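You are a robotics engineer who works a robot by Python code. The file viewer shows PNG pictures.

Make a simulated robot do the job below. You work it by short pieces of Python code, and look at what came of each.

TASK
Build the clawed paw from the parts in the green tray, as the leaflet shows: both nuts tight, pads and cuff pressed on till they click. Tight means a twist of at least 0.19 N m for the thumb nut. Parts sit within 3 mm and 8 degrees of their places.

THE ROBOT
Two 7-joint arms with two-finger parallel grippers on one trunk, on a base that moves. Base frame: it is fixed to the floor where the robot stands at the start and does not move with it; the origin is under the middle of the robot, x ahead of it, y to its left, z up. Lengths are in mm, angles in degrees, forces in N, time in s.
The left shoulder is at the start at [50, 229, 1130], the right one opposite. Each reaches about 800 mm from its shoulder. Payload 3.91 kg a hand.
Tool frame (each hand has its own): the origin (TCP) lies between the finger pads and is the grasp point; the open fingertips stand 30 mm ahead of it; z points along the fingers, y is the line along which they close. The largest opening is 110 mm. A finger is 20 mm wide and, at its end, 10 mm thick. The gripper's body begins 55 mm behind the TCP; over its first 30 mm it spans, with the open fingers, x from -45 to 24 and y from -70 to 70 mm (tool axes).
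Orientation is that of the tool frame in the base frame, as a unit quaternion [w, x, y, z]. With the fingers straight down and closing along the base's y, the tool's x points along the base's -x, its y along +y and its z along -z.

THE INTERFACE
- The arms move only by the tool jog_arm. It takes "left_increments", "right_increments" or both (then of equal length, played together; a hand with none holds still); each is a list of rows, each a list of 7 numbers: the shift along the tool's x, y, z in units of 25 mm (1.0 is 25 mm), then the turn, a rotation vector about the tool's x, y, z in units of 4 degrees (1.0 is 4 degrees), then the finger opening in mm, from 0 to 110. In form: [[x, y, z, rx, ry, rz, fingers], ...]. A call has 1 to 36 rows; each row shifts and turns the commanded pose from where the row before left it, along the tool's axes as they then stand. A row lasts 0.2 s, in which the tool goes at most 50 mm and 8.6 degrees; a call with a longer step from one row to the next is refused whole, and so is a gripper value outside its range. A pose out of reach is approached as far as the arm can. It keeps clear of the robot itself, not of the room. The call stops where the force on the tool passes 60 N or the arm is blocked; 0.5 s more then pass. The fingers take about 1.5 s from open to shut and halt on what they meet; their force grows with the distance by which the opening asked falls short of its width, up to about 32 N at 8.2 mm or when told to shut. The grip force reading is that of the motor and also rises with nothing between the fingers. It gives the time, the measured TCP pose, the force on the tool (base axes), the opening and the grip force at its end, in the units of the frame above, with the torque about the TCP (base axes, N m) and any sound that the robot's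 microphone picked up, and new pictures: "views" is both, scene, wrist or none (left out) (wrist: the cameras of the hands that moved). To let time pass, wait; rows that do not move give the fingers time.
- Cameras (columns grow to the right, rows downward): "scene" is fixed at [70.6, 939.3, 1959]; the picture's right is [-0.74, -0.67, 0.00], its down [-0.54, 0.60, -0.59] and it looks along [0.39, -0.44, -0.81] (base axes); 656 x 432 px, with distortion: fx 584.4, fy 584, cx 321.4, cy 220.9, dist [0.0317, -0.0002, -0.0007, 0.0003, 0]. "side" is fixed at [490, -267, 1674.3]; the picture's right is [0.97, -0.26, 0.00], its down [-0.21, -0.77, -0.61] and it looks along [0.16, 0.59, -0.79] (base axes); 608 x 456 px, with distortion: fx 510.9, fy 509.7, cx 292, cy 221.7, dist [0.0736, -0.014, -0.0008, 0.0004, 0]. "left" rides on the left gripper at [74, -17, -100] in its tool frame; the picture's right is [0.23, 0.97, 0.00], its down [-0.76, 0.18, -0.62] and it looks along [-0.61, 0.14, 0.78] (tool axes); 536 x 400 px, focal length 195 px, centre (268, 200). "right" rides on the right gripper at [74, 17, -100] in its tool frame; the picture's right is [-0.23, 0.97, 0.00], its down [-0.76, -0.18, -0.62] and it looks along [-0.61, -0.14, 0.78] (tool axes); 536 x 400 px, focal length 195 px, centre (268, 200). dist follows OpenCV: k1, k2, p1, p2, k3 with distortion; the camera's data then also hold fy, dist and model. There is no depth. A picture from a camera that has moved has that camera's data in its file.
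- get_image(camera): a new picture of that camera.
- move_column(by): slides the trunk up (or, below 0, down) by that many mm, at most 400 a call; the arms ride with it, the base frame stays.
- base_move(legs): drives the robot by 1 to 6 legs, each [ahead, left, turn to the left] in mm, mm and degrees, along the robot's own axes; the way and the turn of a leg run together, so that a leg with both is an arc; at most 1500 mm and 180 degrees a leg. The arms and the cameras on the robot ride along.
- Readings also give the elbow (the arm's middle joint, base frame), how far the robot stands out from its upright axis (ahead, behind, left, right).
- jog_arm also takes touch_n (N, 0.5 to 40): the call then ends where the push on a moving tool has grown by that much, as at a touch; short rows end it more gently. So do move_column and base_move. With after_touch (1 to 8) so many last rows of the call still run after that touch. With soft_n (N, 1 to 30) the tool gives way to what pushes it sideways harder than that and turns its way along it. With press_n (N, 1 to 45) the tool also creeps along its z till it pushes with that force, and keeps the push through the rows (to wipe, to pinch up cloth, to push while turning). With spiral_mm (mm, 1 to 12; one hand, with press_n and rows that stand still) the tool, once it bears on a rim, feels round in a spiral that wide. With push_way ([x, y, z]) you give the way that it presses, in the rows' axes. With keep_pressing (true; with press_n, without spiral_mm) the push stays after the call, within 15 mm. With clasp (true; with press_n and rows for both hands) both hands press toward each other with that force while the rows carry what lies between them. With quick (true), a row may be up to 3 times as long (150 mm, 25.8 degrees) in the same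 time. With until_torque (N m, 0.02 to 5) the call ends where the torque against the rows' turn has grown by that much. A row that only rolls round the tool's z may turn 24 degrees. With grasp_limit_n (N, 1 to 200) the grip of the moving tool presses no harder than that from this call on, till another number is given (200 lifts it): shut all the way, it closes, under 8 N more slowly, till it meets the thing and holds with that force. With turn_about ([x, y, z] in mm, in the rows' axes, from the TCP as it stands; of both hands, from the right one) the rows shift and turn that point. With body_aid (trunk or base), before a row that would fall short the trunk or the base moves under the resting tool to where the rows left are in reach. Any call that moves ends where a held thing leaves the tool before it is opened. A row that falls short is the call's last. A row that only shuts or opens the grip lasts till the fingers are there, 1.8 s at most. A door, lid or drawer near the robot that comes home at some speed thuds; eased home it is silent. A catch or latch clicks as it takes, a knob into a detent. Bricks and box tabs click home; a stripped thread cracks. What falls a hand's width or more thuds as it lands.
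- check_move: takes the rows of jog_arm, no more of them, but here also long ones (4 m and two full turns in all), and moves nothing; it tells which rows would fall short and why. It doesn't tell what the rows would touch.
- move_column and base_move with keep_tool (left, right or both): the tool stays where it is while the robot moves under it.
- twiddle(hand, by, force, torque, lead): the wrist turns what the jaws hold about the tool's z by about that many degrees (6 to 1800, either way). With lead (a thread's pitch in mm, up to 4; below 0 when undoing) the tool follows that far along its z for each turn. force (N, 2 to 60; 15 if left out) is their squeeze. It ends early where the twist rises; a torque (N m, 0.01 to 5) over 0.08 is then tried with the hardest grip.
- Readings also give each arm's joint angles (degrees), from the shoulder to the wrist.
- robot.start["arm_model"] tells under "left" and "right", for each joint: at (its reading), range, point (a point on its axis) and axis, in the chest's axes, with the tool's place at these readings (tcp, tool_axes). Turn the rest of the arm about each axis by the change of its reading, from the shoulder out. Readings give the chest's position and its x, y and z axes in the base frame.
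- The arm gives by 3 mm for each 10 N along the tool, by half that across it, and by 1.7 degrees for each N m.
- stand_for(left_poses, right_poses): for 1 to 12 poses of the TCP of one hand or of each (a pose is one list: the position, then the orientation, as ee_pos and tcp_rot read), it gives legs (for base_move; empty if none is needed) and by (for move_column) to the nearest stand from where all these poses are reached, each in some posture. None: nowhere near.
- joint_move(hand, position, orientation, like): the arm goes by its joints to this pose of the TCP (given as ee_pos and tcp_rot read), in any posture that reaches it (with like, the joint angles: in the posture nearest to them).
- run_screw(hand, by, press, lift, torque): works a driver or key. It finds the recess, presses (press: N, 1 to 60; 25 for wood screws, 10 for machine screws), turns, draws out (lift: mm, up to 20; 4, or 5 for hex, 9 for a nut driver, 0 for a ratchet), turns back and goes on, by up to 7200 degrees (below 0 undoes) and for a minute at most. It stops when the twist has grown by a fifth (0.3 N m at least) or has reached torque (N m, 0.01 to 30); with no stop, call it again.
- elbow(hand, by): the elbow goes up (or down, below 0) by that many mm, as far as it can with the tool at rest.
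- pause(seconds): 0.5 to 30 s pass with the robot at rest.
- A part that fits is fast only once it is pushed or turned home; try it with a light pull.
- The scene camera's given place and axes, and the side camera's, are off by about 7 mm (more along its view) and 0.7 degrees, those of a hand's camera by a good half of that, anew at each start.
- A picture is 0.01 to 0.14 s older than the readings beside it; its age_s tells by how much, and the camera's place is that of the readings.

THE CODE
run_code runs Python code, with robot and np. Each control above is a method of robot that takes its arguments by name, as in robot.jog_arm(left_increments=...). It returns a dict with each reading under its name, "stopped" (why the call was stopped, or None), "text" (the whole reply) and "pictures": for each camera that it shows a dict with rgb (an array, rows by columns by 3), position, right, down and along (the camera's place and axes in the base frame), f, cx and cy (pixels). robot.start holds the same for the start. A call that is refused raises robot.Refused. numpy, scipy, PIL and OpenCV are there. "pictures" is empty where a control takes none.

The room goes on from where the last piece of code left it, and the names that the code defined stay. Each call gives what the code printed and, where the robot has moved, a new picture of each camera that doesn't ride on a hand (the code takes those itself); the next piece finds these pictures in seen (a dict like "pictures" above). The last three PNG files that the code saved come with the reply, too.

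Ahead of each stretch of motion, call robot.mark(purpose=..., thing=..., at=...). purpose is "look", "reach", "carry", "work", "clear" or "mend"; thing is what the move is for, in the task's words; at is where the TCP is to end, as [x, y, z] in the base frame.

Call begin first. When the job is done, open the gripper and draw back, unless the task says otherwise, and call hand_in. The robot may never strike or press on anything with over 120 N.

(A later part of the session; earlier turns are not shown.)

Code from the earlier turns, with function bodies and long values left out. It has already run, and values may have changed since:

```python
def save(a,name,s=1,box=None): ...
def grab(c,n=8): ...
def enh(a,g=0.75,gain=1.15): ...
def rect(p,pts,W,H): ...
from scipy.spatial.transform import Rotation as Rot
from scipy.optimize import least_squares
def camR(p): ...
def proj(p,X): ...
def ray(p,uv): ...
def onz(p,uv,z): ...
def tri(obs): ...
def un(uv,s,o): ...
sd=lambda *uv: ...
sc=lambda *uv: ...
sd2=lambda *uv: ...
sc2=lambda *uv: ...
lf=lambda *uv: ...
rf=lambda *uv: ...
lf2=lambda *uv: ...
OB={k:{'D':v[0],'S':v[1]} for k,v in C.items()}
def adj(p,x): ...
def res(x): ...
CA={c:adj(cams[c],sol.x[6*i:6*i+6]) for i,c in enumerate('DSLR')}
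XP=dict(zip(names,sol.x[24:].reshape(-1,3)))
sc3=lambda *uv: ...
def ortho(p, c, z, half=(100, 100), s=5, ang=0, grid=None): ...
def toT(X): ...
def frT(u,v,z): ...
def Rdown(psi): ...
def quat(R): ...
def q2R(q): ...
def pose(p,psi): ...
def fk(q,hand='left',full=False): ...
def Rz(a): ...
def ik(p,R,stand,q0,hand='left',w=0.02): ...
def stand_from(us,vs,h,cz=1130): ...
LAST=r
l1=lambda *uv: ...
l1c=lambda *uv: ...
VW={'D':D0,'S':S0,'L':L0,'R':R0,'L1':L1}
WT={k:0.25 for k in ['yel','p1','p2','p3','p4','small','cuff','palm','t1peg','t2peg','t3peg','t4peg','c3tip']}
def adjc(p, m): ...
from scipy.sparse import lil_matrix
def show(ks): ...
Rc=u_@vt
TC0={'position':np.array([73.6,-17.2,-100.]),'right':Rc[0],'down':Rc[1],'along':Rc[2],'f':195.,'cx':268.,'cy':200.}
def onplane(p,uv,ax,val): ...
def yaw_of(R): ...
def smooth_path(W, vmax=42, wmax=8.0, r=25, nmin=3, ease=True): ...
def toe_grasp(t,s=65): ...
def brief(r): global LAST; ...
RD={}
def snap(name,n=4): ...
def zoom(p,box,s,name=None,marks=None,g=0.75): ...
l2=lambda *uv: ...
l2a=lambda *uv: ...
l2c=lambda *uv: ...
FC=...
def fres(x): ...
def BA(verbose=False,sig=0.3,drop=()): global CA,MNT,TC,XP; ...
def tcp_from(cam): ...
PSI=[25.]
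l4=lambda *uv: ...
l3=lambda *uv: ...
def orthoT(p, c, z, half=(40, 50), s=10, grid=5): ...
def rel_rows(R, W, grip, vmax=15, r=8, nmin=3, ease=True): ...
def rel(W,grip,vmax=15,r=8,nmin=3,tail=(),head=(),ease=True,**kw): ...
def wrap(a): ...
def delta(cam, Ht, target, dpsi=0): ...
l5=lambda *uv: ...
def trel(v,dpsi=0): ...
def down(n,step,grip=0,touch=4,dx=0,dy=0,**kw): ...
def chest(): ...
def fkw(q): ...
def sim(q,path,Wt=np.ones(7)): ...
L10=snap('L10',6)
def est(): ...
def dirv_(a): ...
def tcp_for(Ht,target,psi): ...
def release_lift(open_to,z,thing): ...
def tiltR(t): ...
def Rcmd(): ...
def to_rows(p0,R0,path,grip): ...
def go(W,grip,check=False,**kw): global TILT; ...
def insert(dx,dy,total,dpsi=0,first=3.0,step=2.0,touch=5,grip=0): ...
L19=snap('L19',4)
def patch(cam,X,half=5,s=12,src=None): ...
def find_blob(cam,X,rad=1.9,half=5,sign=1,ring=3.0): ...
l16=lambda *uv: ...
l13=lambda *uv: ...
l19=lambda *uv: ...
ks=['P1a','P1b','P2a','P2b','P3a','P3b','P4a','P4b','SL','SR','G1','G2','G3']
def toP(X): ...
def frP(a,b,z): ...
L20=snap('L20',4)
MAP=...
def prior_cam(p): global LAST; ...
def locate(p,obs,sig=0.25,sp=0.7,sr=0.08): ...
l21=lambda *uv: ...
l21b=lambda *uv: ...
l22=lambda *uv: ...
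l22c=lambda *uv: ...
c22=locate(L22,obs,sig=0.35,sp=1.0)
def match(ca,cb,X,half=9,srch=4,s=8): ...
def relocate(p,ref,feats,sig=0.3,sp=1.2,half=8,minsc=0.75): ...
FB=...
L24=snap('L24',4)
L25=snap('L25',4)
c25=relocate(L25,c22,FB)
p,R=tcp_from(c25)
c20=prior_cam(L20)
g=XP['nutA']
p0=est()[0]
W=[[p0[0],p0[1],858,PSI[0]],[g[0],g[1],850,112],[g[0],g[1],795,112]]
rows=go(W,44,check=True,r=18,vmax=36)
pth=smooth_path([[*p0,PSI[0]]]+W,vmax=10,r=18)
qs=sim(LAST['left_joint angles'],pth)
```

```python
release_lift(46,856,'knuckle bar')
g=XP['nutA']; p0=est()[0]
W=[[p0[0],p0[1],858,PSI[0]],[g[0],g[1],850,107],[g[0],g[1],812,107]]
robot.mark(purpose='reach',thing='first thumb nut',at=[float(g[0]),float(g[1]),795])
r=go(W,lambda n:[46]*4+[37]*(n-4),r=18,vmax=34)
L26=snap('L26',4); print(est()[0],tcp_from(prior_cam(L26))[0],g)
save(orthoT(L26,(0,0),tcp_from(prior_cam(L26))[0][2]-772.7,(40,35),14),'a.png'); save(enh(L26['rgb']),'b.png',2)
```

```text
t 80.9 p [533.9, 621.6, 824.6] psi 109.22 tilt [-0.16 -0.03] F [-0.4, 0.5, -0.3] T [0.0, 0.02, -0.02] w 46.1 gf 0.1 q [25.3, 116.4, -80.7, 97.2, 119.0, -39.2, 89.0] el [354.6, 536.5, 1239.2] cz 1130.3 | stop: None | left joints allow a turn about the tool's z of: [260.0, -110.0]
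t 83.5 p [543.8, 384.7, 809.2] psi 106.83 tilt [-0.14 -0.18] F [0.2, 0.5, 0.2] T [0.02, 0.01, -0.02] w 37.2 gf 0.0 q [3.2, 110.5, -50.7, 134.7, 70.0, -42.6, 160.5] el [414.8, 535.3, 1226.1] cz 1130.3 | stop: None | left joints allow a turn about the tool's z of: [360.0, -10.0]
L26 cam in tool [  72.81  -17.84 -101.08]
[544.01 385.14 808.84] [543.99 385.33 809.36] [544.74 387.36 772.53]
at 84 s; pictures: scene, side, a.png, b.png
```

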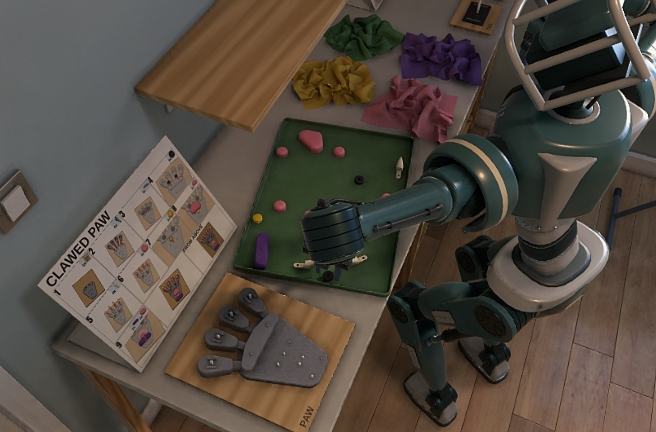

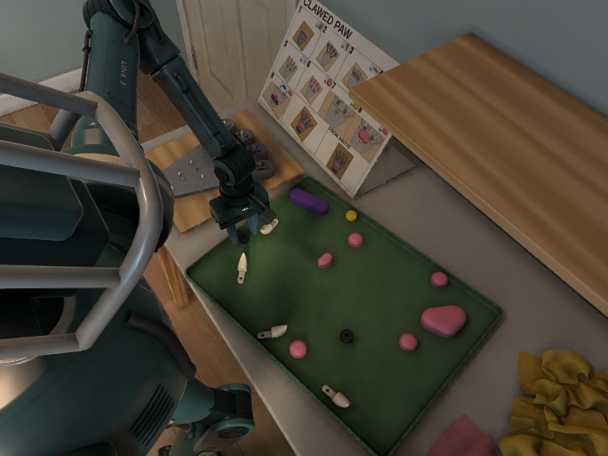

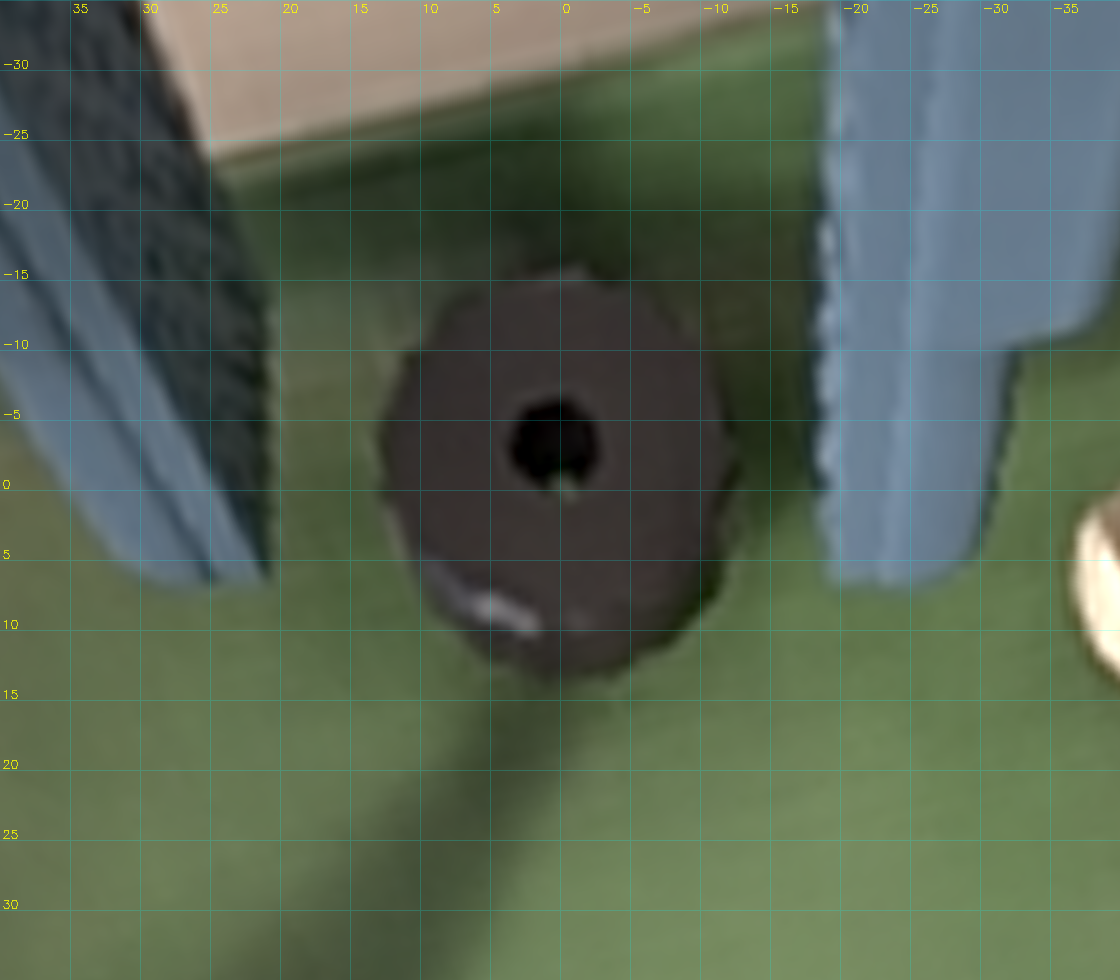

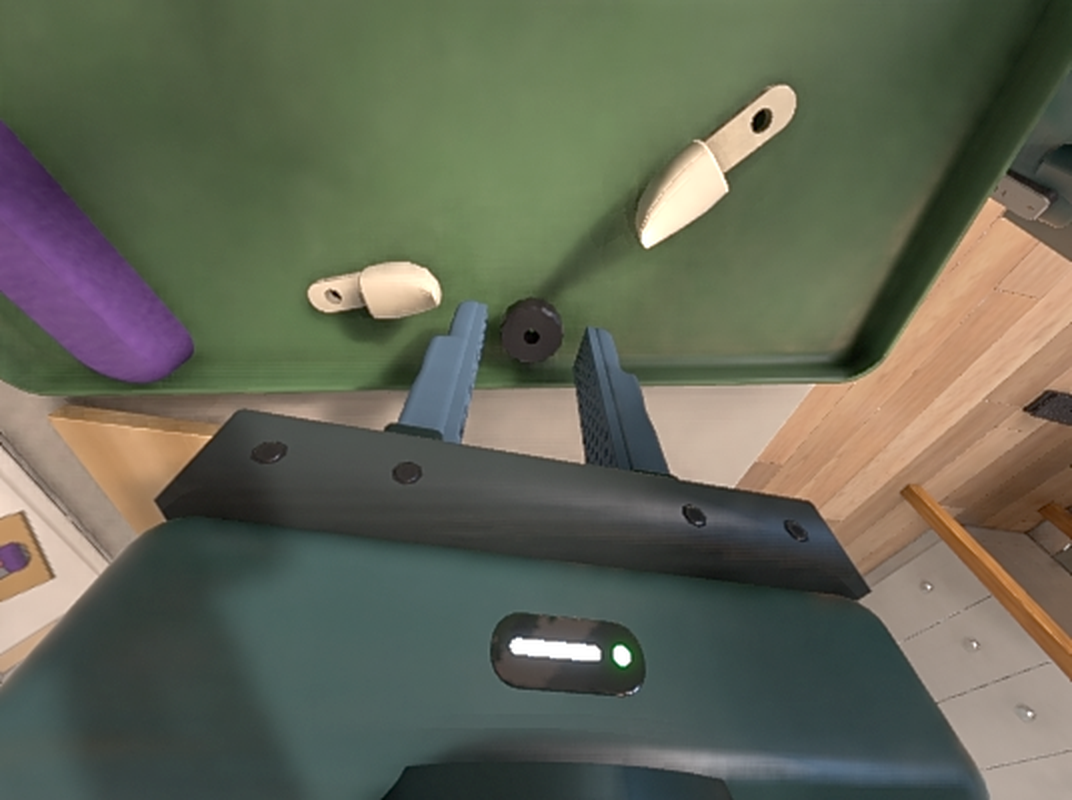

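```python
rows=[[-1.8/25,0.3/25,2/25,0,0,0,33],[-0.6/25,0,4/25,0,0,0,33],[0,0,5/25,0,0,0,33],[0,0,3.2/25,0,0,0,33]]
r=brief(robot.jog_arm(left_increments=rows,touch_n=5,views='none'))
if not r['stopped']:
    r=brief(robot.jog_arm(left_increments=[[0,0,0,0,0,0,0]],views='none'))
L27=snap('L27',4); zt=tcp_from(prior_cam(L27))[0][2]-772.7; print(zt)
save(orthoT(L27,(0,0),zt,(35,30),16,2.5),'a.png')
```

```text
t 84.6 p [544.5, 388.6, 795.1] psi 106.83 tilt [-0.14 -0.18] F [0.3, 0.6, 0.2] T [0.0, 0.01, 0.01] w 33.1 gf 0.1 q [2.4, 108.2, -51.5, 133.0, 67.6, -42.5, 161.1] el [415.8, 536.6, 1212.8] cz 1130.3 | stop: None | left joints allow a turn about the tool's z of: [360.0, -10.0]
t 85.2 p [544.5, 388.6, 795.2] psi 106.83 tilt [-0.14 -0.18] F [0.0, 0.2, -0.4] T [0.0, -0.02, -0.01] w 24.5 gf 31.4 q [2.4, 108.2, -51.5, 133.0, 67.6, -42.5, 161.1] el [415.8, 536.6, 1212.8] cz 1130.3 | stop: None | left joints allow a turn about the tool's z of: [360.0, -10.0]
L27 cam in tool [  72.99  -16.01 -101.08]
22.88944498930323
at 85 s; pictures: scene, side, a.png
```

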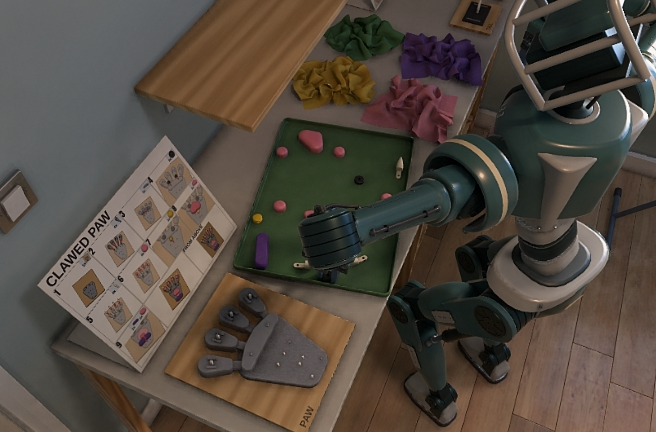

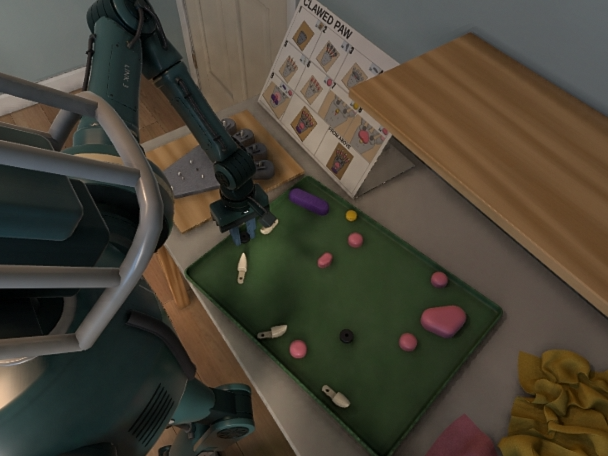

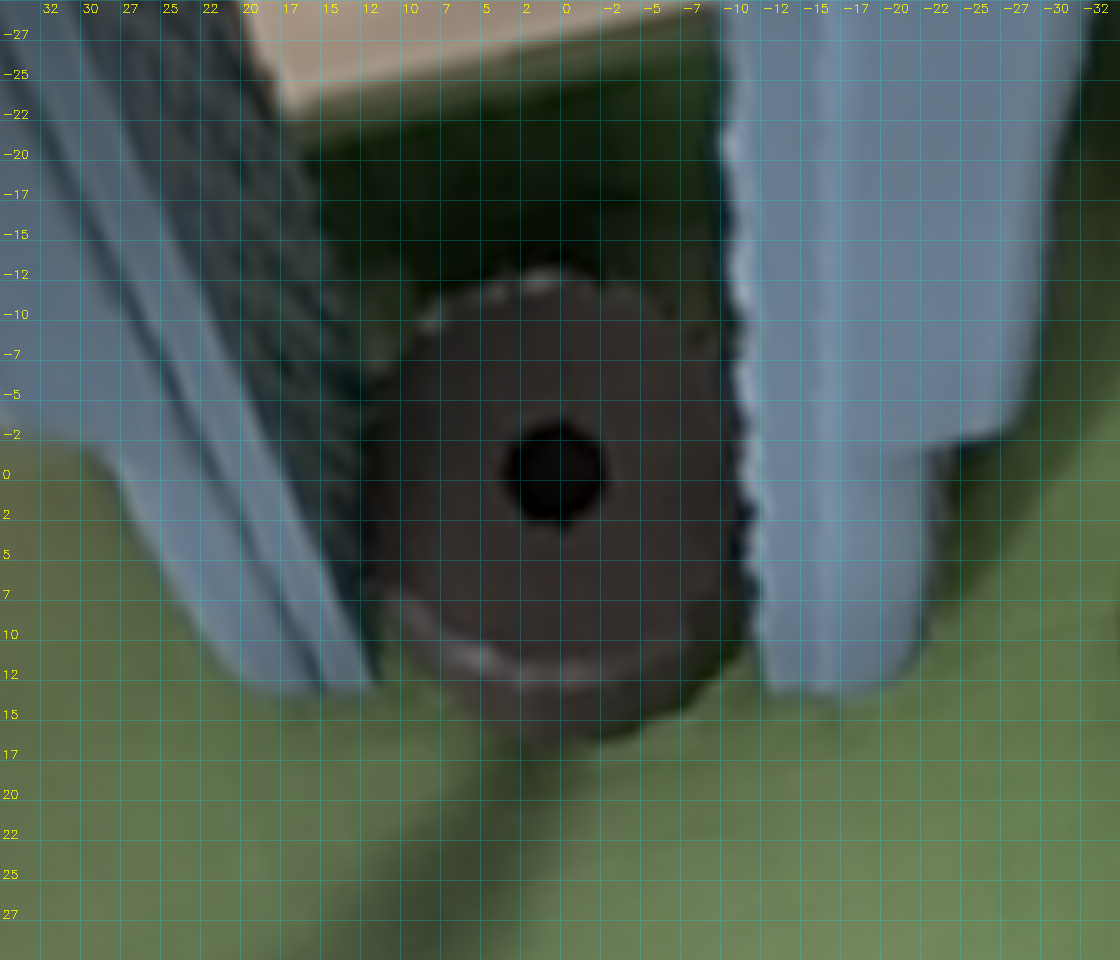

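```python
NH=np.array([-0.5,0.3,32.5]); psi=109
xy=tcp_for(NH,MAP['SR'],psi); p0=est()[0]
W=[[p0[0],p0[1],858,PSI[0]],[*xy,860,psi],[*xy,848,psi]]
robot.mark(purpose='carry',thing='first thumb nut',at=[*map(float,xy),840])
r=go(W,0,r=22,vmax=30)
L28=snap('L28',6)
FB2=[frP(70,-37,797),frP(72,-19,797),frP(92,-41,797),frP(75,19,797),frP(92,22,797),frP(82,-29,802),frP(82,29,802),frP(108,-33,792),frP(-140,-33,780)]+[MAP[k]-[0,0,4] for k in ['TpR','TsR','TsL','TcR','TcL']]
c28=relocate(L28,c25,FB2); p,R=tcp_from(c28); print(p,yaw_of(R),np.degrees(R[:2,2]),'stud in tool',R.T@(MAP['SR']-p))
zoom(L28,(60,30,480,240),4,'a.png',marks=proj(c28,[MAP[k] for k in ['G2','G3','TpR','TpM','TsR','TsL','TcR','TcL','SL','SR']]));
```

```text
t 87.8 p [543.9, 583.3, 849.3] psi 108.80 tilt [-0.16 -0.03] F [0.4, 0.7, 0.7] T [0.01, -0.01, 0.03] w 24.5 gf 31.8 q [21.7, 120.9, -74.2, 105.7, 116.1, -39.8, 96.6] el [352.6, 528.4, 1263.0] cz 1130.3 | stop: None | left joints allow a turn about the tool's z of: [270.0, -110.0]
L28 cam in tool [ 72.65 -18.07 -99.68]
shift [ 1.86 -1.07  0.7 ] [ 0.02  0.04 -0.08] {'_0': 0.48, '_1': 0.7, '_2': 0.49, '_4': 0.38, '_5': 0.23, '_6': 0.35, '_7': 0.35, '_8': 0.25, '_9': 0.36, '_10': 0.66, '_11': 0.16, '_13': 0.69}
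[545.92 582.94 849.53] 108.69543060996197 [-0.23 -0.07] stud in tool [-3.08  0.38 40.24]
at 88 s; pictures: scene, side, a.png
```

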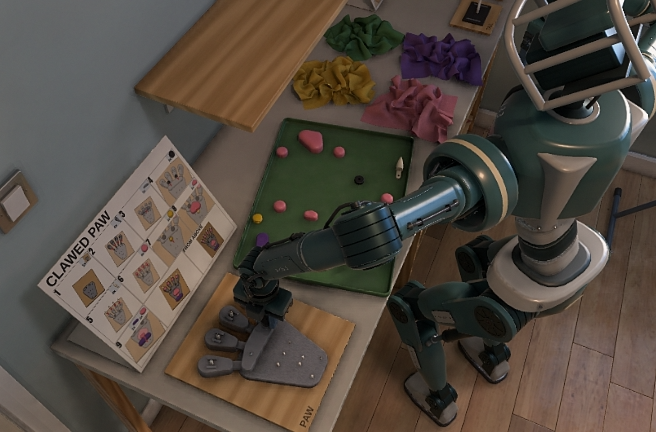

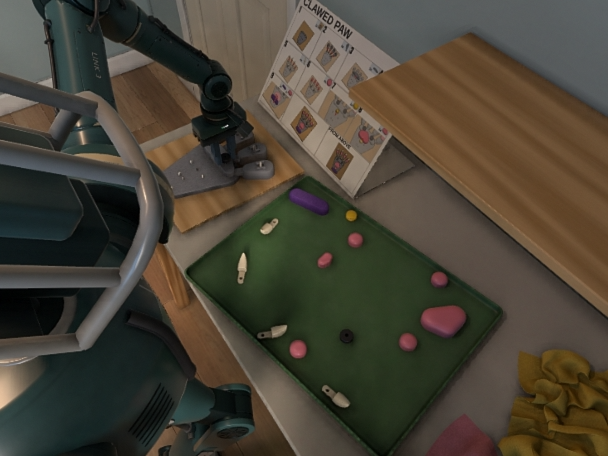

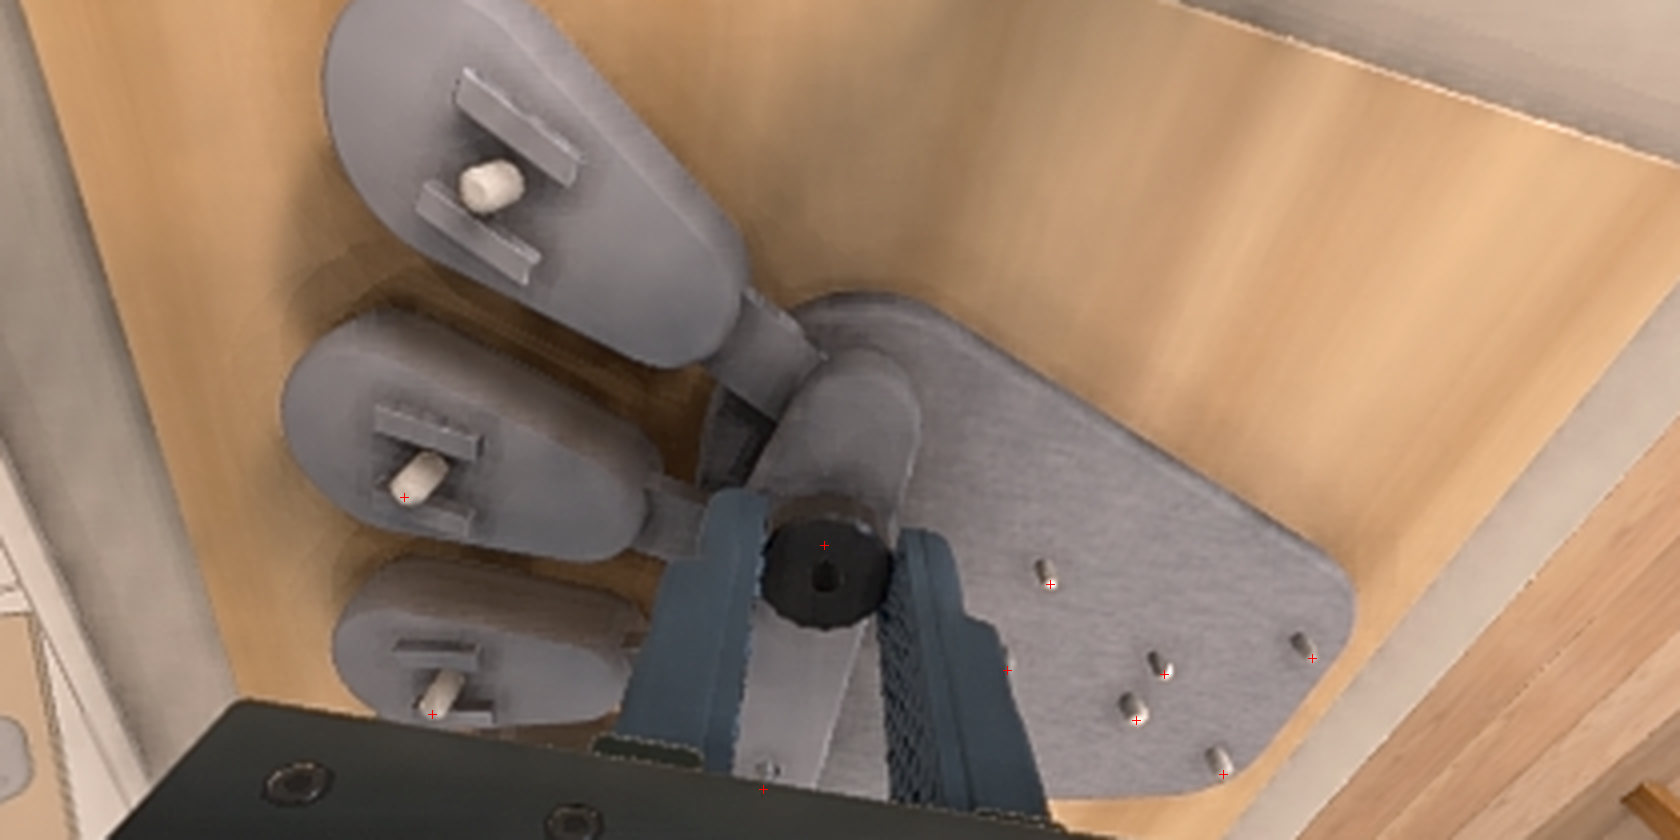

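```python
zoom(L28,(300,155,410,240),14,'a.png'); zoom(L28,(140,55,220,220),9,'b.png'); zoom(L25,(320,135,450,230),12,'c.png');
```

```text
at 88 s; pictures: a.png, b.png, c.png
```

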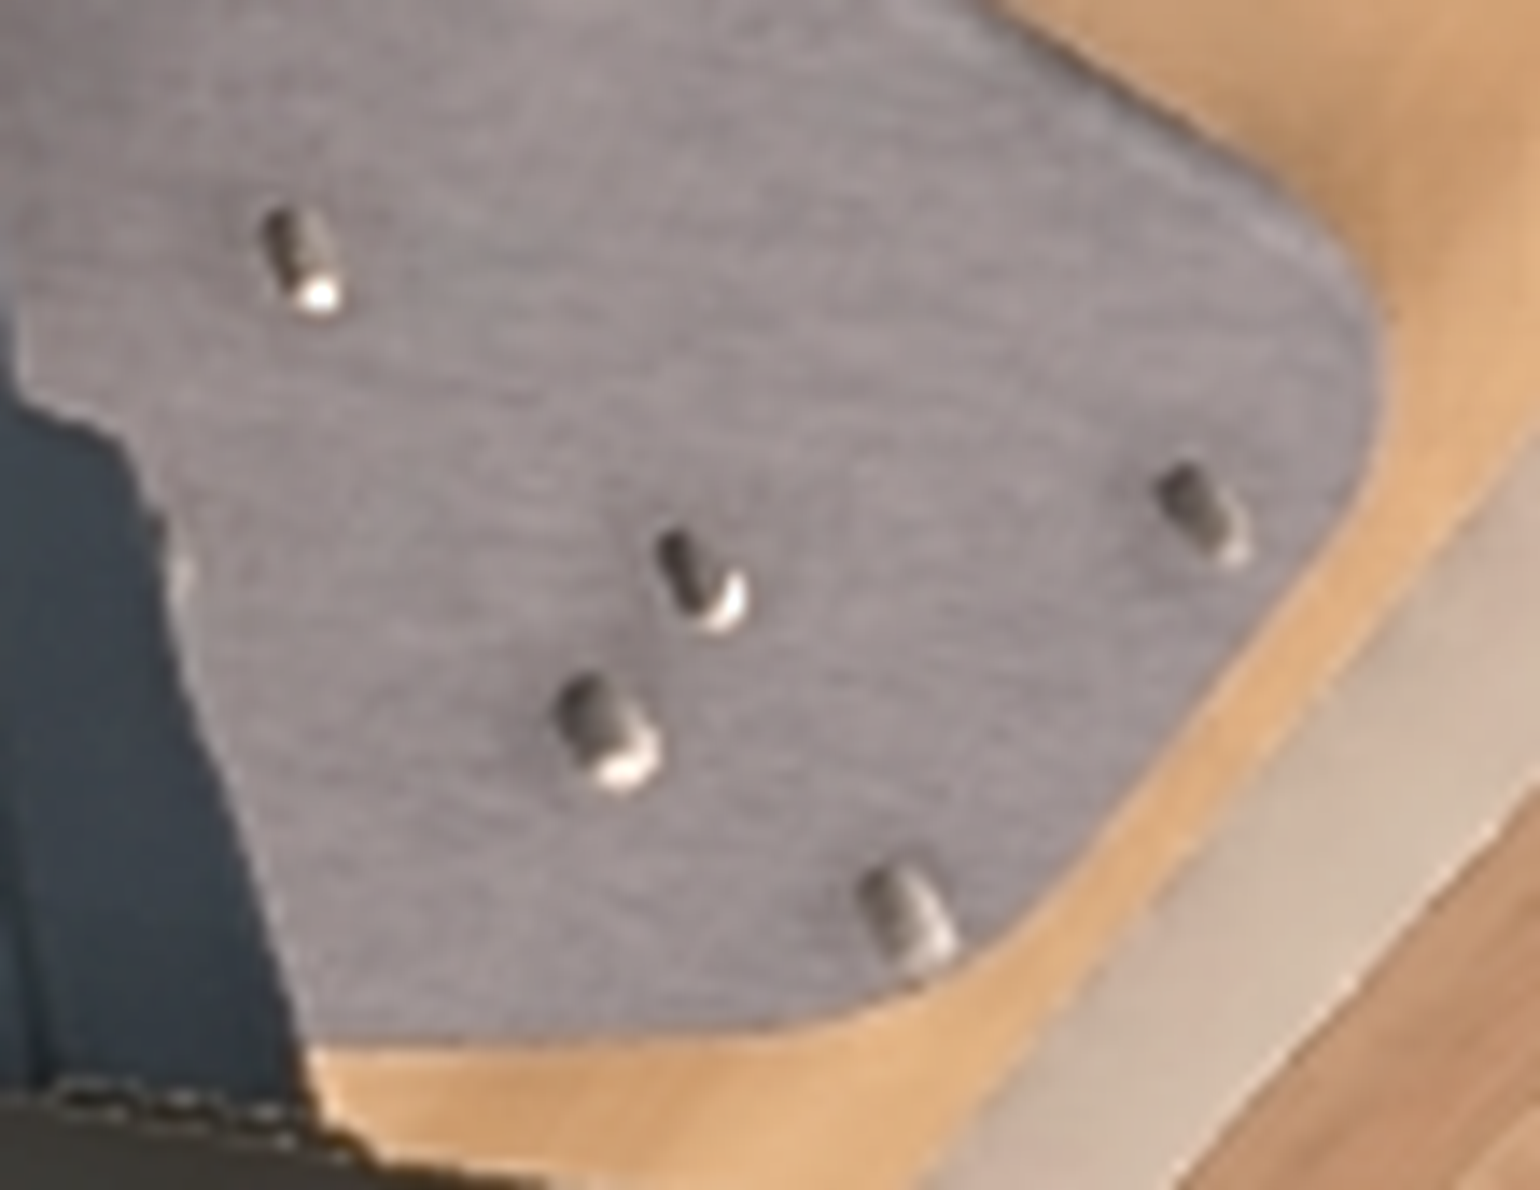

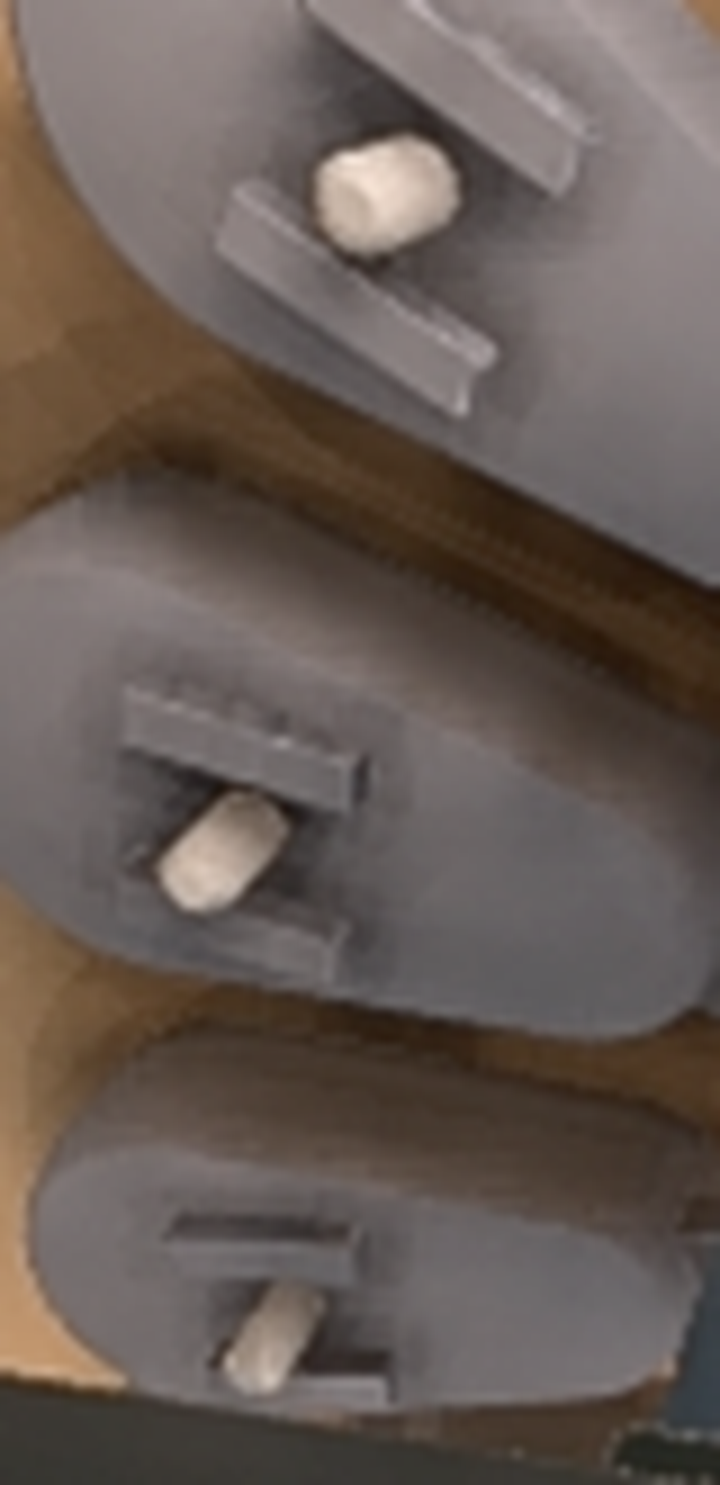

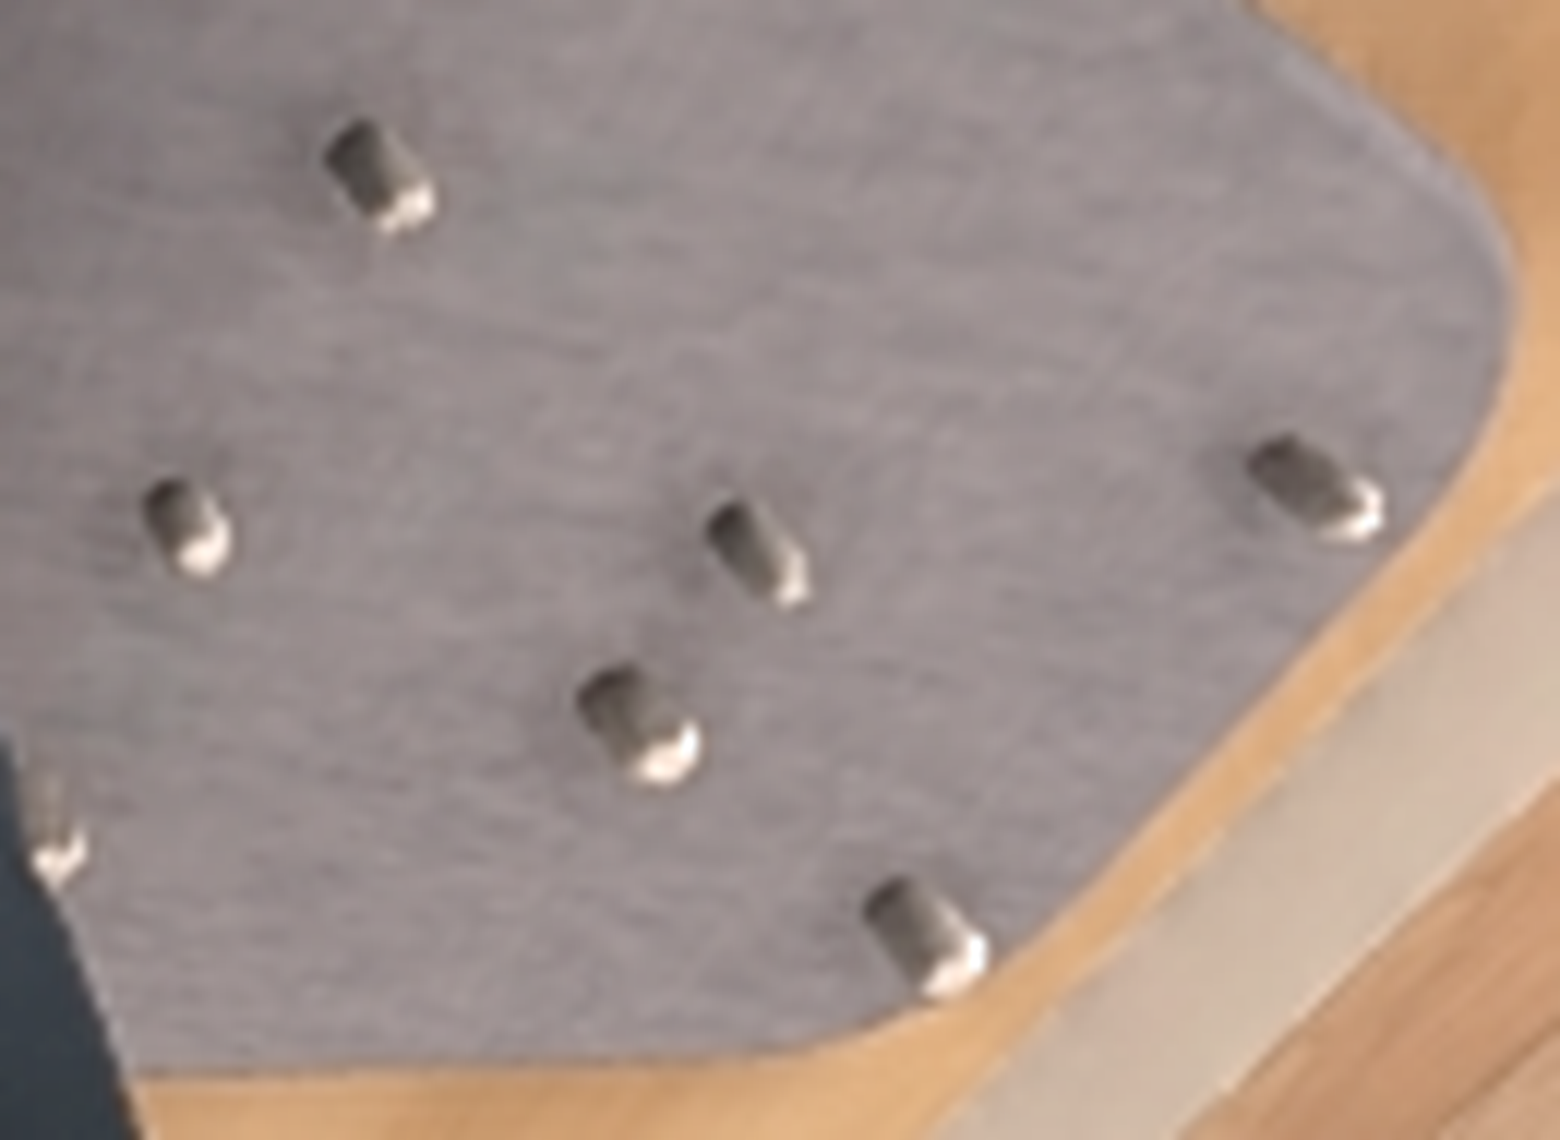

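```python
offs=[]; rots=[]
for k,p in RD.items():
    Rt=q2R(p['read']['left_tcp_rot']); offs.append(Rt.T@(p['position']-p['read']['left_ee_pos'])); rots.append(camR(p)@Rt)
OFF=np.mean(offs,0); RCM=Rot.from_matrix(rots).mean().as_matrix(); print(OFF,np.std(offs,0),np.degrees(Rot.from_matrix(RCM@Rc.T).as_rotvec()))
def fused(p):
    rd=p['read']; Rt=q2R(rd['left_tcp_rot']); R2=camR(p).T@RCM; R=Rot.from_matrix([Rt,R2]).mean().as_matrix()
    return 0.5*(np.array(rd['left_ee_pos'])+p['position']-R@OFF),R
def nominal(p):
    P,R=fused(p); q=dict(p); q['position']=P+R@TC0['position']; q['right'],q['down'],q['along']=Rc@R.T; return q
l28=lambda *uv: un(uv,14,(300,155)); l28b=lambda *uv: un(uv,9,(140,55)); l25=lambda *uv: un(uv,12,(320,135)); l25b=lambda *uv: un(uv,5,(130,30))
for k,v in {'TpR':l28(320,295),'TsR':l28(722,607),'TsL':l28(624,765),'TcR':l28(1232,545),'TcL':l28(930,948),'G3':l28b(193,883),'G2':l28b(250,1372)}.items(): OB[k]['L28']=v
OB['G4']={'L28':l28b(345,207)}
for k,v in {'TpR':l25(408,208),'TpM':l25(203,550),'TsR':l25(788,583),'TsL':l25(668,755),'TcR':l25(1358,515),'TcL':l25(955,968),'TpL':l25(58,858),'G3':l25b(62,412),'G2':l25b(122,805),'SR':l25b(773,503)}.items(): OB[k]['L25']=v
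u2=lambda *uv: un(uv,2,(0,0)); u3=lambda *uv: un(uv,3,(0,0))
for k,v in {'nutA':u2(532,337),'c1h':u2(334,296),'c2h':u2(762,120)}.items(): OB[k]['L26']=v
for k,v in {'nutA':u2(932,171),'c1h':u2(744,375)}.items(): OB[k]['L20']=v
OB['c1h']['L18']=u2(176,302); OB['barh2']['L18']=u2(104,429)
for k,v in {'t2h1':u3(733,253),'t2h2':u3(681,227),'t3h1':u3(1022,360),'t3h2':u3(1001,407),'nutB':u3(393,346)}.items(): OB[k]['L10']=v
for v in ['L10','L20','L25','L26','L28']: VW[v]=RD[v]
for k in ['TpR','TpM','TpL','TsR','TsL','TcR','TcL']: WT[k]=0.6
def BA(verbose=False,sig=0.3):
    global CA,XP,MNT,TC
    vn=list(VW); nm=[k for k in OB if len([c for c in OB[k] if c in vn])>1]; nv=len(vn)
    base={c:(nominal(VW[c]) if 'read' in VW[c] else VW[c]) for c in vn}
    X0=np.array([XP[k] if k in XP else (MAP[k] if k in MAP else tri([(adjc(base[c],MNT),uv) for c,uv in OB[k].items()])[0]) for k in nm])
    idx={c:[j for j,k in enumerate(nm) if c in OB[k]] for c in vn}
    uvs={c:np.array([OB[nm[j]][c] for j in idx[c]]) for c in vn}
    ws={c:np.array([WT.get((nm[j],c),WT.get(nm[j],1)) for j in idx[c]])[:,None] for c in vn}
    FX=np.array([[s*9.3,y,30] for s,y,uv in FC]); FU=np.array([uv for s,y,uv in FC])
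    def cam(x,i):
        c=vn[i]; p=base[c]
        if c[0]=='L': p=adjc(p,x[:6])
        return adj(p,x[6+6*i:12+6*i])
    def res(x):
        X=x[6+6*nv:].reshape(-1,3); r=[x[:3]/2.5,x[3:6]/np.radians(0.3),((proj(adjc(TC0,x[:6]),FX)-FU)/0.6).ravel()]
        for i,c in enumerate(vn):
            if idx[c]: r.append((ws[c]*(proj(cam(x,i),X[idx[c]])-uvs[c])/sig).ravel())
            sp,sr=(5,0.45) if c in 'DS' else ((2.7,0.3) if c=='R' else ((1.2,0.15) if c=='L' else (0.6,0.08)))
            r+= [x[6+6*i:9+6*i]/sp,x[9+6*i:12+6*i]/np.radians(sr)]
        return np.concatenate(r)
    x0=np.r_[MNT,np.zeros(6*nv),X0.ravel()]; xs=np.r_[np.tile([1,1,1,.002,.002,.002],nv+1),np.ones(X0.size)]
    S=lil_matrix((len(res(x0)),len(x0)),dtype=int); k=6+2*len(FC); S[:k,:6]=1
    for i,c in enumerate(vn):
        for j in idx[c]: S[k:k+2,:6]=1; S[k:k+2,6+6*i:12+6*i]=1; S[k:k+2,6+6*nv+3*j:9+6*nv+3*j]=1; k+=2
        S[k:k+6,6+6*i:12+6*i]=1; k+=6
    from scipy.optimize._numdiff import approx_derivative,group_columns
    S=S.tocsr(); gr=group_columns(S)
    jac=lambda x: approx_derivative(res,x,method='2-point',abs_step=xs*1e-4,sparsity=(S,gr)).toarray()
    s=least_squares(res,x0,jac=jac,x_scale=xs,loss='soft_l1',f_scale=2,max_nfev=30)
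    CA.update({c:cam(s.x,i) for i,c in enumerate(vn)}); XP.update(dict(zip(nm,s.x[6+6*nv:].reshape(-1,3)))); MNT=s.x[:6]; TC=adjc(TC0,MNT)
    print('cost %.1f'%s.cost,'cam in tool',TC['position'],np.degrees(MNT[3:]))
    if verbose:
        for i,c in enumerate(vn): print(c,s.x[6+6*i:9+6*i],np.degrees(s.x[9+6*i:12+6*i]))
BA(True)
d=(XP['P1a']+XP['P1b']+XP['P2a']+XP['P2b']+XP['SL'])-(XP['P4a']+XP['P4b']+XP['P3a']+XP['P3b']+XP['SR']); PA=np.degrees(np.arctan2(d[1],d[0]))-90; PO=(XP['SL']+XP['SR'])/2
print(PA,PO)
for k in ks+['TpR','TpM','TpL','TsR','TsL','TcR','TcL']: print(k,toP(XP[k]),{c:round(float(np.linalg.norm(proj(CA[c],XP[k])[0]-uv)),1) for c,uv in OB[k].items()})
p,R=tcp_from(CA['L28']); print(p,'stud in tool',R.T@(XP['SR']-p), onplane(TC,un((825,576),4,(60,30)),2,22.9))
print(toP(onz(CA['L28'],OB['G4']['L28'],809.3)))
```

```text
[  73.51  -17.21 -100.58] [0.76 0.8  0.7 ] [ 0.02  0.01 -0.03]
cost 72.3 cam in tool [  74.01  -15.58 -104.22] [ 0.01  0.05 -0.  ]
D [-3.58 -3.55 -2.34] [0.04 0.48 0.12]
S [ 3.31 -3.44 -3.43] [-0.84  0.1   0.96]
L [-0.06  0.11  0.08] [-0.11 -0.03  0.06]
R [-2.93  0.27  2.02] [-0.05 -0.1  -0.14]
L1 [-0.16  0.77  0.1 ] [0.06 0.02 0.11]
L2 [-0.17  0.12 -0.34] [0.   0.02 0.01]
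L3 [-0.38 -0.55 -0.04] [-0.01  0.02 -0.04]
L4 [0.07 0.33 0.11] [ 0.02 -0.   -0.01]
L5 [-0.15 -1.03  0.02] [-0.01 -0.01  0.02]
L8 [-0.77 -0.61 -0.12] [-0.02  0.02  0.  ]
L9 [ 0.42  0.01 -0.02] [ 0.   -0.02 -0.  ]
L12 [0.01 0.03 0.03] [ 0. -0. -0.]
L13 [ 0.1   0.11 -0.1 ] [-0.03 -0.01  0.05]
L15 [0.25 0.52 0.15] [ 0.02 -0.01 -0.02]
L16 [-0.88  0.51  0.13] [ 0.01  0.01 -0.04]
L18 [-0.22 -0.03  0.12] [-0.    0.01  0.01]
L19 [0.1  0.28 0.5 ] [0.03 0.01 0.04]
L21 [ 0.3  -0.33 -0.55] [-0.02 -0.02  0.  ]
L22 [ 0.17 -0.37  0.3 ] [-0.01  0.02 -0.02]
L10 [-0.12 -0.03 -0.18] [ 0.01  0.   -0.03]
L20 [ 0.6  -0.43 -0.09] [-0.02 -0.03 -0.01]
L25 [ 0.14 -0.04  0.  ] [-0.   -0.02 -0.02]
L26 [ 0.74  0.03 -0.06] [-0.01 -0.03 -0.03]
L28 [0.   0.64 0.01] [ 0.03  0.01 -0.02]
19.040850900655258 [531.67 620.49 809.81]
P1a [ -5.97  52.73 789.23] {'L4': 0.0, 'L8': 0.0, 'L9': 0.1, 'L12': 0.0, 'L13': 0.1, 'L15': 0.0, 'L16': 0.2, 'L18': 0.0, 'L19': 0.2}
P1b [  5.92  57.98 789.33] {'L4': 0.2, 'L8': 0.1, 'L9': 0.0, 'L12': 0.1, 'L13': 0.2, 'L15': 0.2, 'L16': 0.2}
P2a [  4.99  17.99 789.65] {'L13': 0.3, 'L15': 0.1, 'L16': 0.1, 'L18': 0.1, 'L19': 0.1, 'L5': 0.3}
P2b [ 17.9   19.98 789.3 ] {'L4': 0.1, 'L5': 0.3, 'L13': 0.2, 'L15': 0.2, 'L16': 0.1, 'L18': 0.1, 'L19': 0.2, 'L21': 0.4}
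P3a [  4.99 -18.3  789.72] {'L16': 0.3, 'L18': 0.0, 'L19': 0.1, 'L13': 0.3, 'L21': 0.1}
P3b [ 17.83 -20.07 789.79] {'L16': 0.2, 'L18': 0.0, 'L19': 0.0, 'L13': 0.1, 'L21': 0.2}
P4a [ -5.96 -52.83 790.36] {'L19': 0.1, 'L16': 0.1, 'L21': 0.1}
P4b [  5.86 -57.97 789.5 ] {'L19': 0.2, 'L16': 0.2, 'L21': 0.1}
SL [ -0.06  36.95 810.4 ] {'L5': 0.6, 'L13': 0.5, 'L16': 0.6, 'L19': 0.2}
SR [  0.06 -36.95 809.22] {'L16': 0.5, 'L19': 0.6, 'L2': 0.9, 'L21': 0.1, 'L25': 0.3}
G1 [ 64.76  84.52 809.72] {'L13': 0.1, 'L16': 0.1}
G2 [ 82.35  28.62 809.76] {'L13': 0.3, 'L16': 0.3, 'L19': 0.2, 'L21': 0.1, 'L22': 0.2, 'L28': 0.1, 'L25': 0.1}
G3 [ 82.01 -28.99 810.03] {'L16': 0.9, 'L19': 0.6, 'L21': 0.9, 'L22': 0.4, 'L28': 0.2, 'L25': 0.9}
TpR [-57.18 -28.72 793.17] {'L21': 0.5, 'L22': 0.2, 'L28': 0.2, 'L25': 0.2}
TpM [-56.86  -1.91 791.99] {'L21': 0.1, 'L22': 0.4, 'L25': 0.2}
TpL [-59.56  28.12 789.71] {'L22': 0.1, 'L25': 0.1}
TsR [-97.8   -9.04 791.86] {'L21': 0.3, 'L22': 0.1, 'L28': 0.3, 'L25': 0.3}
TsL [-97.01   5.96 793.31] {'L21': 0.3, 'L22': 0.1, 'L28': 0.1, 'L25': 0.1}
TcR [-131.9   -23.04  792.36] {'L21': 0.4, 'L22': 0.3, 'L28': 0.3, 'L25': 0.1}
TcL [-132.17   20.25  792.12] {'L21': 0.2, 'L22': 0.2, 'L28': 0.3, 'L25': 0.3}
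[544.18 584.51 848.88] stud in tool [-1.13 -0.1  39.65] [[-0.01  0.11 22.9 ]]
[[ 66.61 -83.98 809.3 ]]
at 88 s; pictures: none, as the robot has not moved
```

```python
PAIRS=[('P1a','P4a'),('P1b','P4b'),('P2a','P3a'),('P2b','P3b'),('SL','SR'),('TpL','TpR'),('TsL','TsR'),('TcL','TcR'),('TpM','TpM'),('pL','pR'),('smL','smR'),('cuffL','cuffR')]
SAMEZ=[('P1a','P1b'),('P1a','P2a'),('P1a','P2b'),('TpR','TsR'),('TpR','TcR'),('G1','G2'),('G2','G3'),('t1h1','t2h1'),('t1h1','t3h1'),('t1h1','t4h1'),('nutA','nutB')]
SAMEXY=[('TpR','pR'),('TsR','smR'),('TcR','cuffR')]
def BA(verbose=False,sig=0.3):
    global CA,XP,MNT,TC,PA,PO
    vn=list(VW); nm=[k for k in OB if len([c for c in OB[k] if c in vn])>1]; nv=len(vn); ix={k:j for j,k in enumerate(nm)}
    base={c:(nominal(VW[c]) if 'read' in VW[c] else VW[c]) for c in vn}
    X0=np.array([XP[k] if k in XP else (MAP[k] if k in MAP else tri([(adjc(base[c],MNT),uv) for c,uv in OB[k].items()])[0]) for k in nm])
    idx={c:[j for j,k in enumerate(nm) if c in OB[k]] for c in vn}
    uvs={c:np.array([OB[nm[j]][c] for j in idx[c]]) for c in vn}
    ws={c:np.array([WT.get((nm[j],c),WT.get(nm[j],1)) for j in idx[c]])[:,None] for c in vn}
    FX=np.array([[s*9.3,y,30] for s,y,uv in FC]); FU=np.array([uv for s,y,uv in FC]); o=6+6*nv; P0=PO.copy()
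    def cam(x,i):
        c=vn[i]; p=base[c]
        if c[0]=='L': p=adjc(p,x[:6])
        return adj(p,x[6+6*i:12+6*i])
    def res(x):
        X=x[o:-2].reshape(-1,3); r=[x[:3]/2.5,x[3:6]/np.radians(0.3),((proj(adjc(TC0,x[:6]),FX)-FU)/0.6).ravel()]
        for i,c in enumerate(vn):
            if idx[c]: r.append((ws[c]*(proj(cam(x,i),X[idx[c]])-uvs[c])/sig).ravel())
            sp,sr=(5,0.45) if c in 'DS' else ((2.7,0.3) if c=='R' else ((1.2,0.15) if c=='L' else (0.6,0.08)))
            r+= [x[6+6*i:9+6*i]/sp,x[9+6*i:12+6*i]/np.radians(sr)]
        a_=dirv_(x[-2]); b_=dirv_(x[-2]+90)
        for k1,k2 in PAIRS:
            A,B=X[ix[k1]]-P0,X[ix[k2]]-P0; r.append(np.array([(A-B)@a_,(A+B)@b_-2*x[-1],A[2]-B[2]])/(0.1 if k1[0] in 'PST' else 0.6))
        r.append(np.array([X[ix[a],2]-X[ix[b],2] for a,b in SAMEZ])/0.3)
        return np.concatenate(r)
    x0=np.r_[MNT,np.zeros(6*nv),X0.ravel(),PA,0]; xs=np.r_[np.tile([1,1,1,.002,.002,.002],nv+1),np.ones(X0.size),0.2,1]
    S=lil_matrix((len(res(x0)),len(x0)),dtype=int); k=6+2*len(FC); S[:k,:6]=1
    for i,c in enumerate(vn):
        for j in idx[c]: S[k:k+2,:6]=1; S[k:k+2,6+6*i:12+6*i]=1; S[k:k+2,o+3*j:o+3+3*j]=1; k+=2
        S[k:k+6,6+6*i:12+6*i]=1; k+=6
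    for pr in PAIRS:
        for kk in pr: S[k:k+3,o+3*ix[kk]:o+3*ix[kk]+3]=1
        S[k:k+3,-2:]=1; k+=3
    for pr in SAMEZ:
        for kk in pr: S[k,o+3*ix[kk]+2]=1
        k+=1
    from scipy.optimize._numdiff import approx_derivative,group_columns
    S=S.tocsr(); gr=group_columns(S)
    jac=lambda x: approx_derivative(res,x,method='2-point',abs_step=xs*1e-4,sparsity=(S,gr)).toarray()
    s=least_squares(res,x0,jac=jac,x_scale=xs,loss='soft_l1',f_scale=2,max_nfev=40)
    CA.update({c:cam(s.x,i) for i,c in enumerate(vn)}); XP.update(dict(zip(nm,s.x[o:-2].reshape(-1,3)))); MNT=s.x[:6]; TC=adjc(TC0,MNT)
    PA=s.x[-2]; PO=(XP['SL']+XP['SR'])/2
    for k in nm: MAP[k]=XP[k]
    print('cost %.1f'%s.cost,'cam in tool',TC['position'],np.degrees(MNT[3:]),'plate',PA,PO)
    if verbose:
        for i,c in enumerate(vn): print(c,s.x[6+6*i:9+6*i],np.degrees(s.x[9+6*i:12+6*i]))
WT[('G3','L16')]=0.15; WT[('G3','L19')]=0.15
BA()
def showP(ks):
    for k in ks: print(k,toP(XP[k]),{c:round(float(np.linalg.norm(proj(CA[c],XP[k])[0]-uv)),1) for c,uv in OB[k].items()})
showP(['P1a','P2a','P3b','SL','SR','G1','G2','G3','TpR','TpM','TpL','TsR','TcR','pL','smL','cuffL'])
p,R=tcp_from(CA['L28']); print(p,'stud in tool',R.T@(XP['SR']-p), onplane(TC,un((825,576),4,(60,30)),2,22.9))
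print(XP['nutA'],XP['c1h'],XP['c2h'],XP['c3h'],XP['c4h'])
```

```text
cost 80.2 cam in tool [  73.86  -15.67 -104.28] [0.06 0.09 0.02] plate 19.084795134345644 [531.69 620.48 810.11]
P1a [ -5.96  52.75 789.29] {'L4': 0.0, 'L8': 0.0, 'L9': 0.1, 'L12': 0.0, 'L13': 0.1, 'L15': 0.0, 'L16': 0.2, 'L18': 0.1, 'L19': 0.3}
P2a [  5.01  18.13 789.36] {'L13': 0.3, 'L15': 0.1, 'L16': 0.1, 'L18': 0.0, 'L19': 0.1, 'L5': 0.4}
P3b [ 17.89 -20.01 789.31] {'L16': 0.2, 'L18': 0.1, 'L19': 0.1, 'L13': 0.2, 'L21': 0.2}
SL [ -0.01  37.1  810.14] {'L5': 0.6, 'L13': 0.5, 'L16': 0.6, 'L19': 0.4}
SR [  0.01 -37.1  810.09] {'L16': 0.6, 'L19': 1.0, 'L2': 0.4, 'L21': 0.1, 'L25': 0.5}
G1 [ 64.85  84.57 809.6 ] {'L13': 0.1, 'L16': 0.1}
G2 [ 82.47  28.66 809.6 ] {'L13': 0.2, 'L16': 0.4, 'L19': 0.2, 'L21': 0.3, 'L22': 0.0, 'L28': 0.1, 'L25': 0.1}
G3 [ 82.4  -28.72 809.62] {'L16': 1.4, 'L19': 0.9, 'L21': 1.1, 'L22': 0.3, 'L28': 0.4, 'L25': 0.8}
TpR [-58.7  -27.62 790.21] {'L21': 0.7, 'L22': 0.3, 'L28': 0.4, 'L25': 0.2}
TpM [-58.44  -0.02 788.48] {'L21': 0.4, 'L22': 0.4, 'L25': 0.1}
TpL [-58.72  27.59 790.23] {'L22': 0.5, 'L25': 0.4}
TsR [-99.2   -7.99 790.15] {'L21': 0.5, 'L22': 0.1, 'L28': 0.3, 'L25': 0.2}
TcR [-134.17  -21.95  790.12] {'L21': 0.3, 'L22': 0.4, 'L28': 0.3, 'L25': 0.1}
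pL [-58.66  28.13 787.08] {'D': 0.2, 'S': 0.2, 'L': 0.4}
smL [-100.18    8.23  787.77] {'D': 0.3, 'S': 0.2, 'L': 0.1}
cuffL [-134.61   22.45  787.19] {'D': 0.4, 'S': 0.1, 'L': 0.6}
[544.27 584.29 849.02] stud in tool [-1.2  -0.08 38.93] [[-0.02  0.1  22.9 ]]
[543.57 387.66 773.11] [618.75 414.49 765.91] [517.38 290.05 766.34] [532.65 155.23 765.23] [620.68  23.88 765.44]
at 88 s; pictures: none, as the robot has not moved
```

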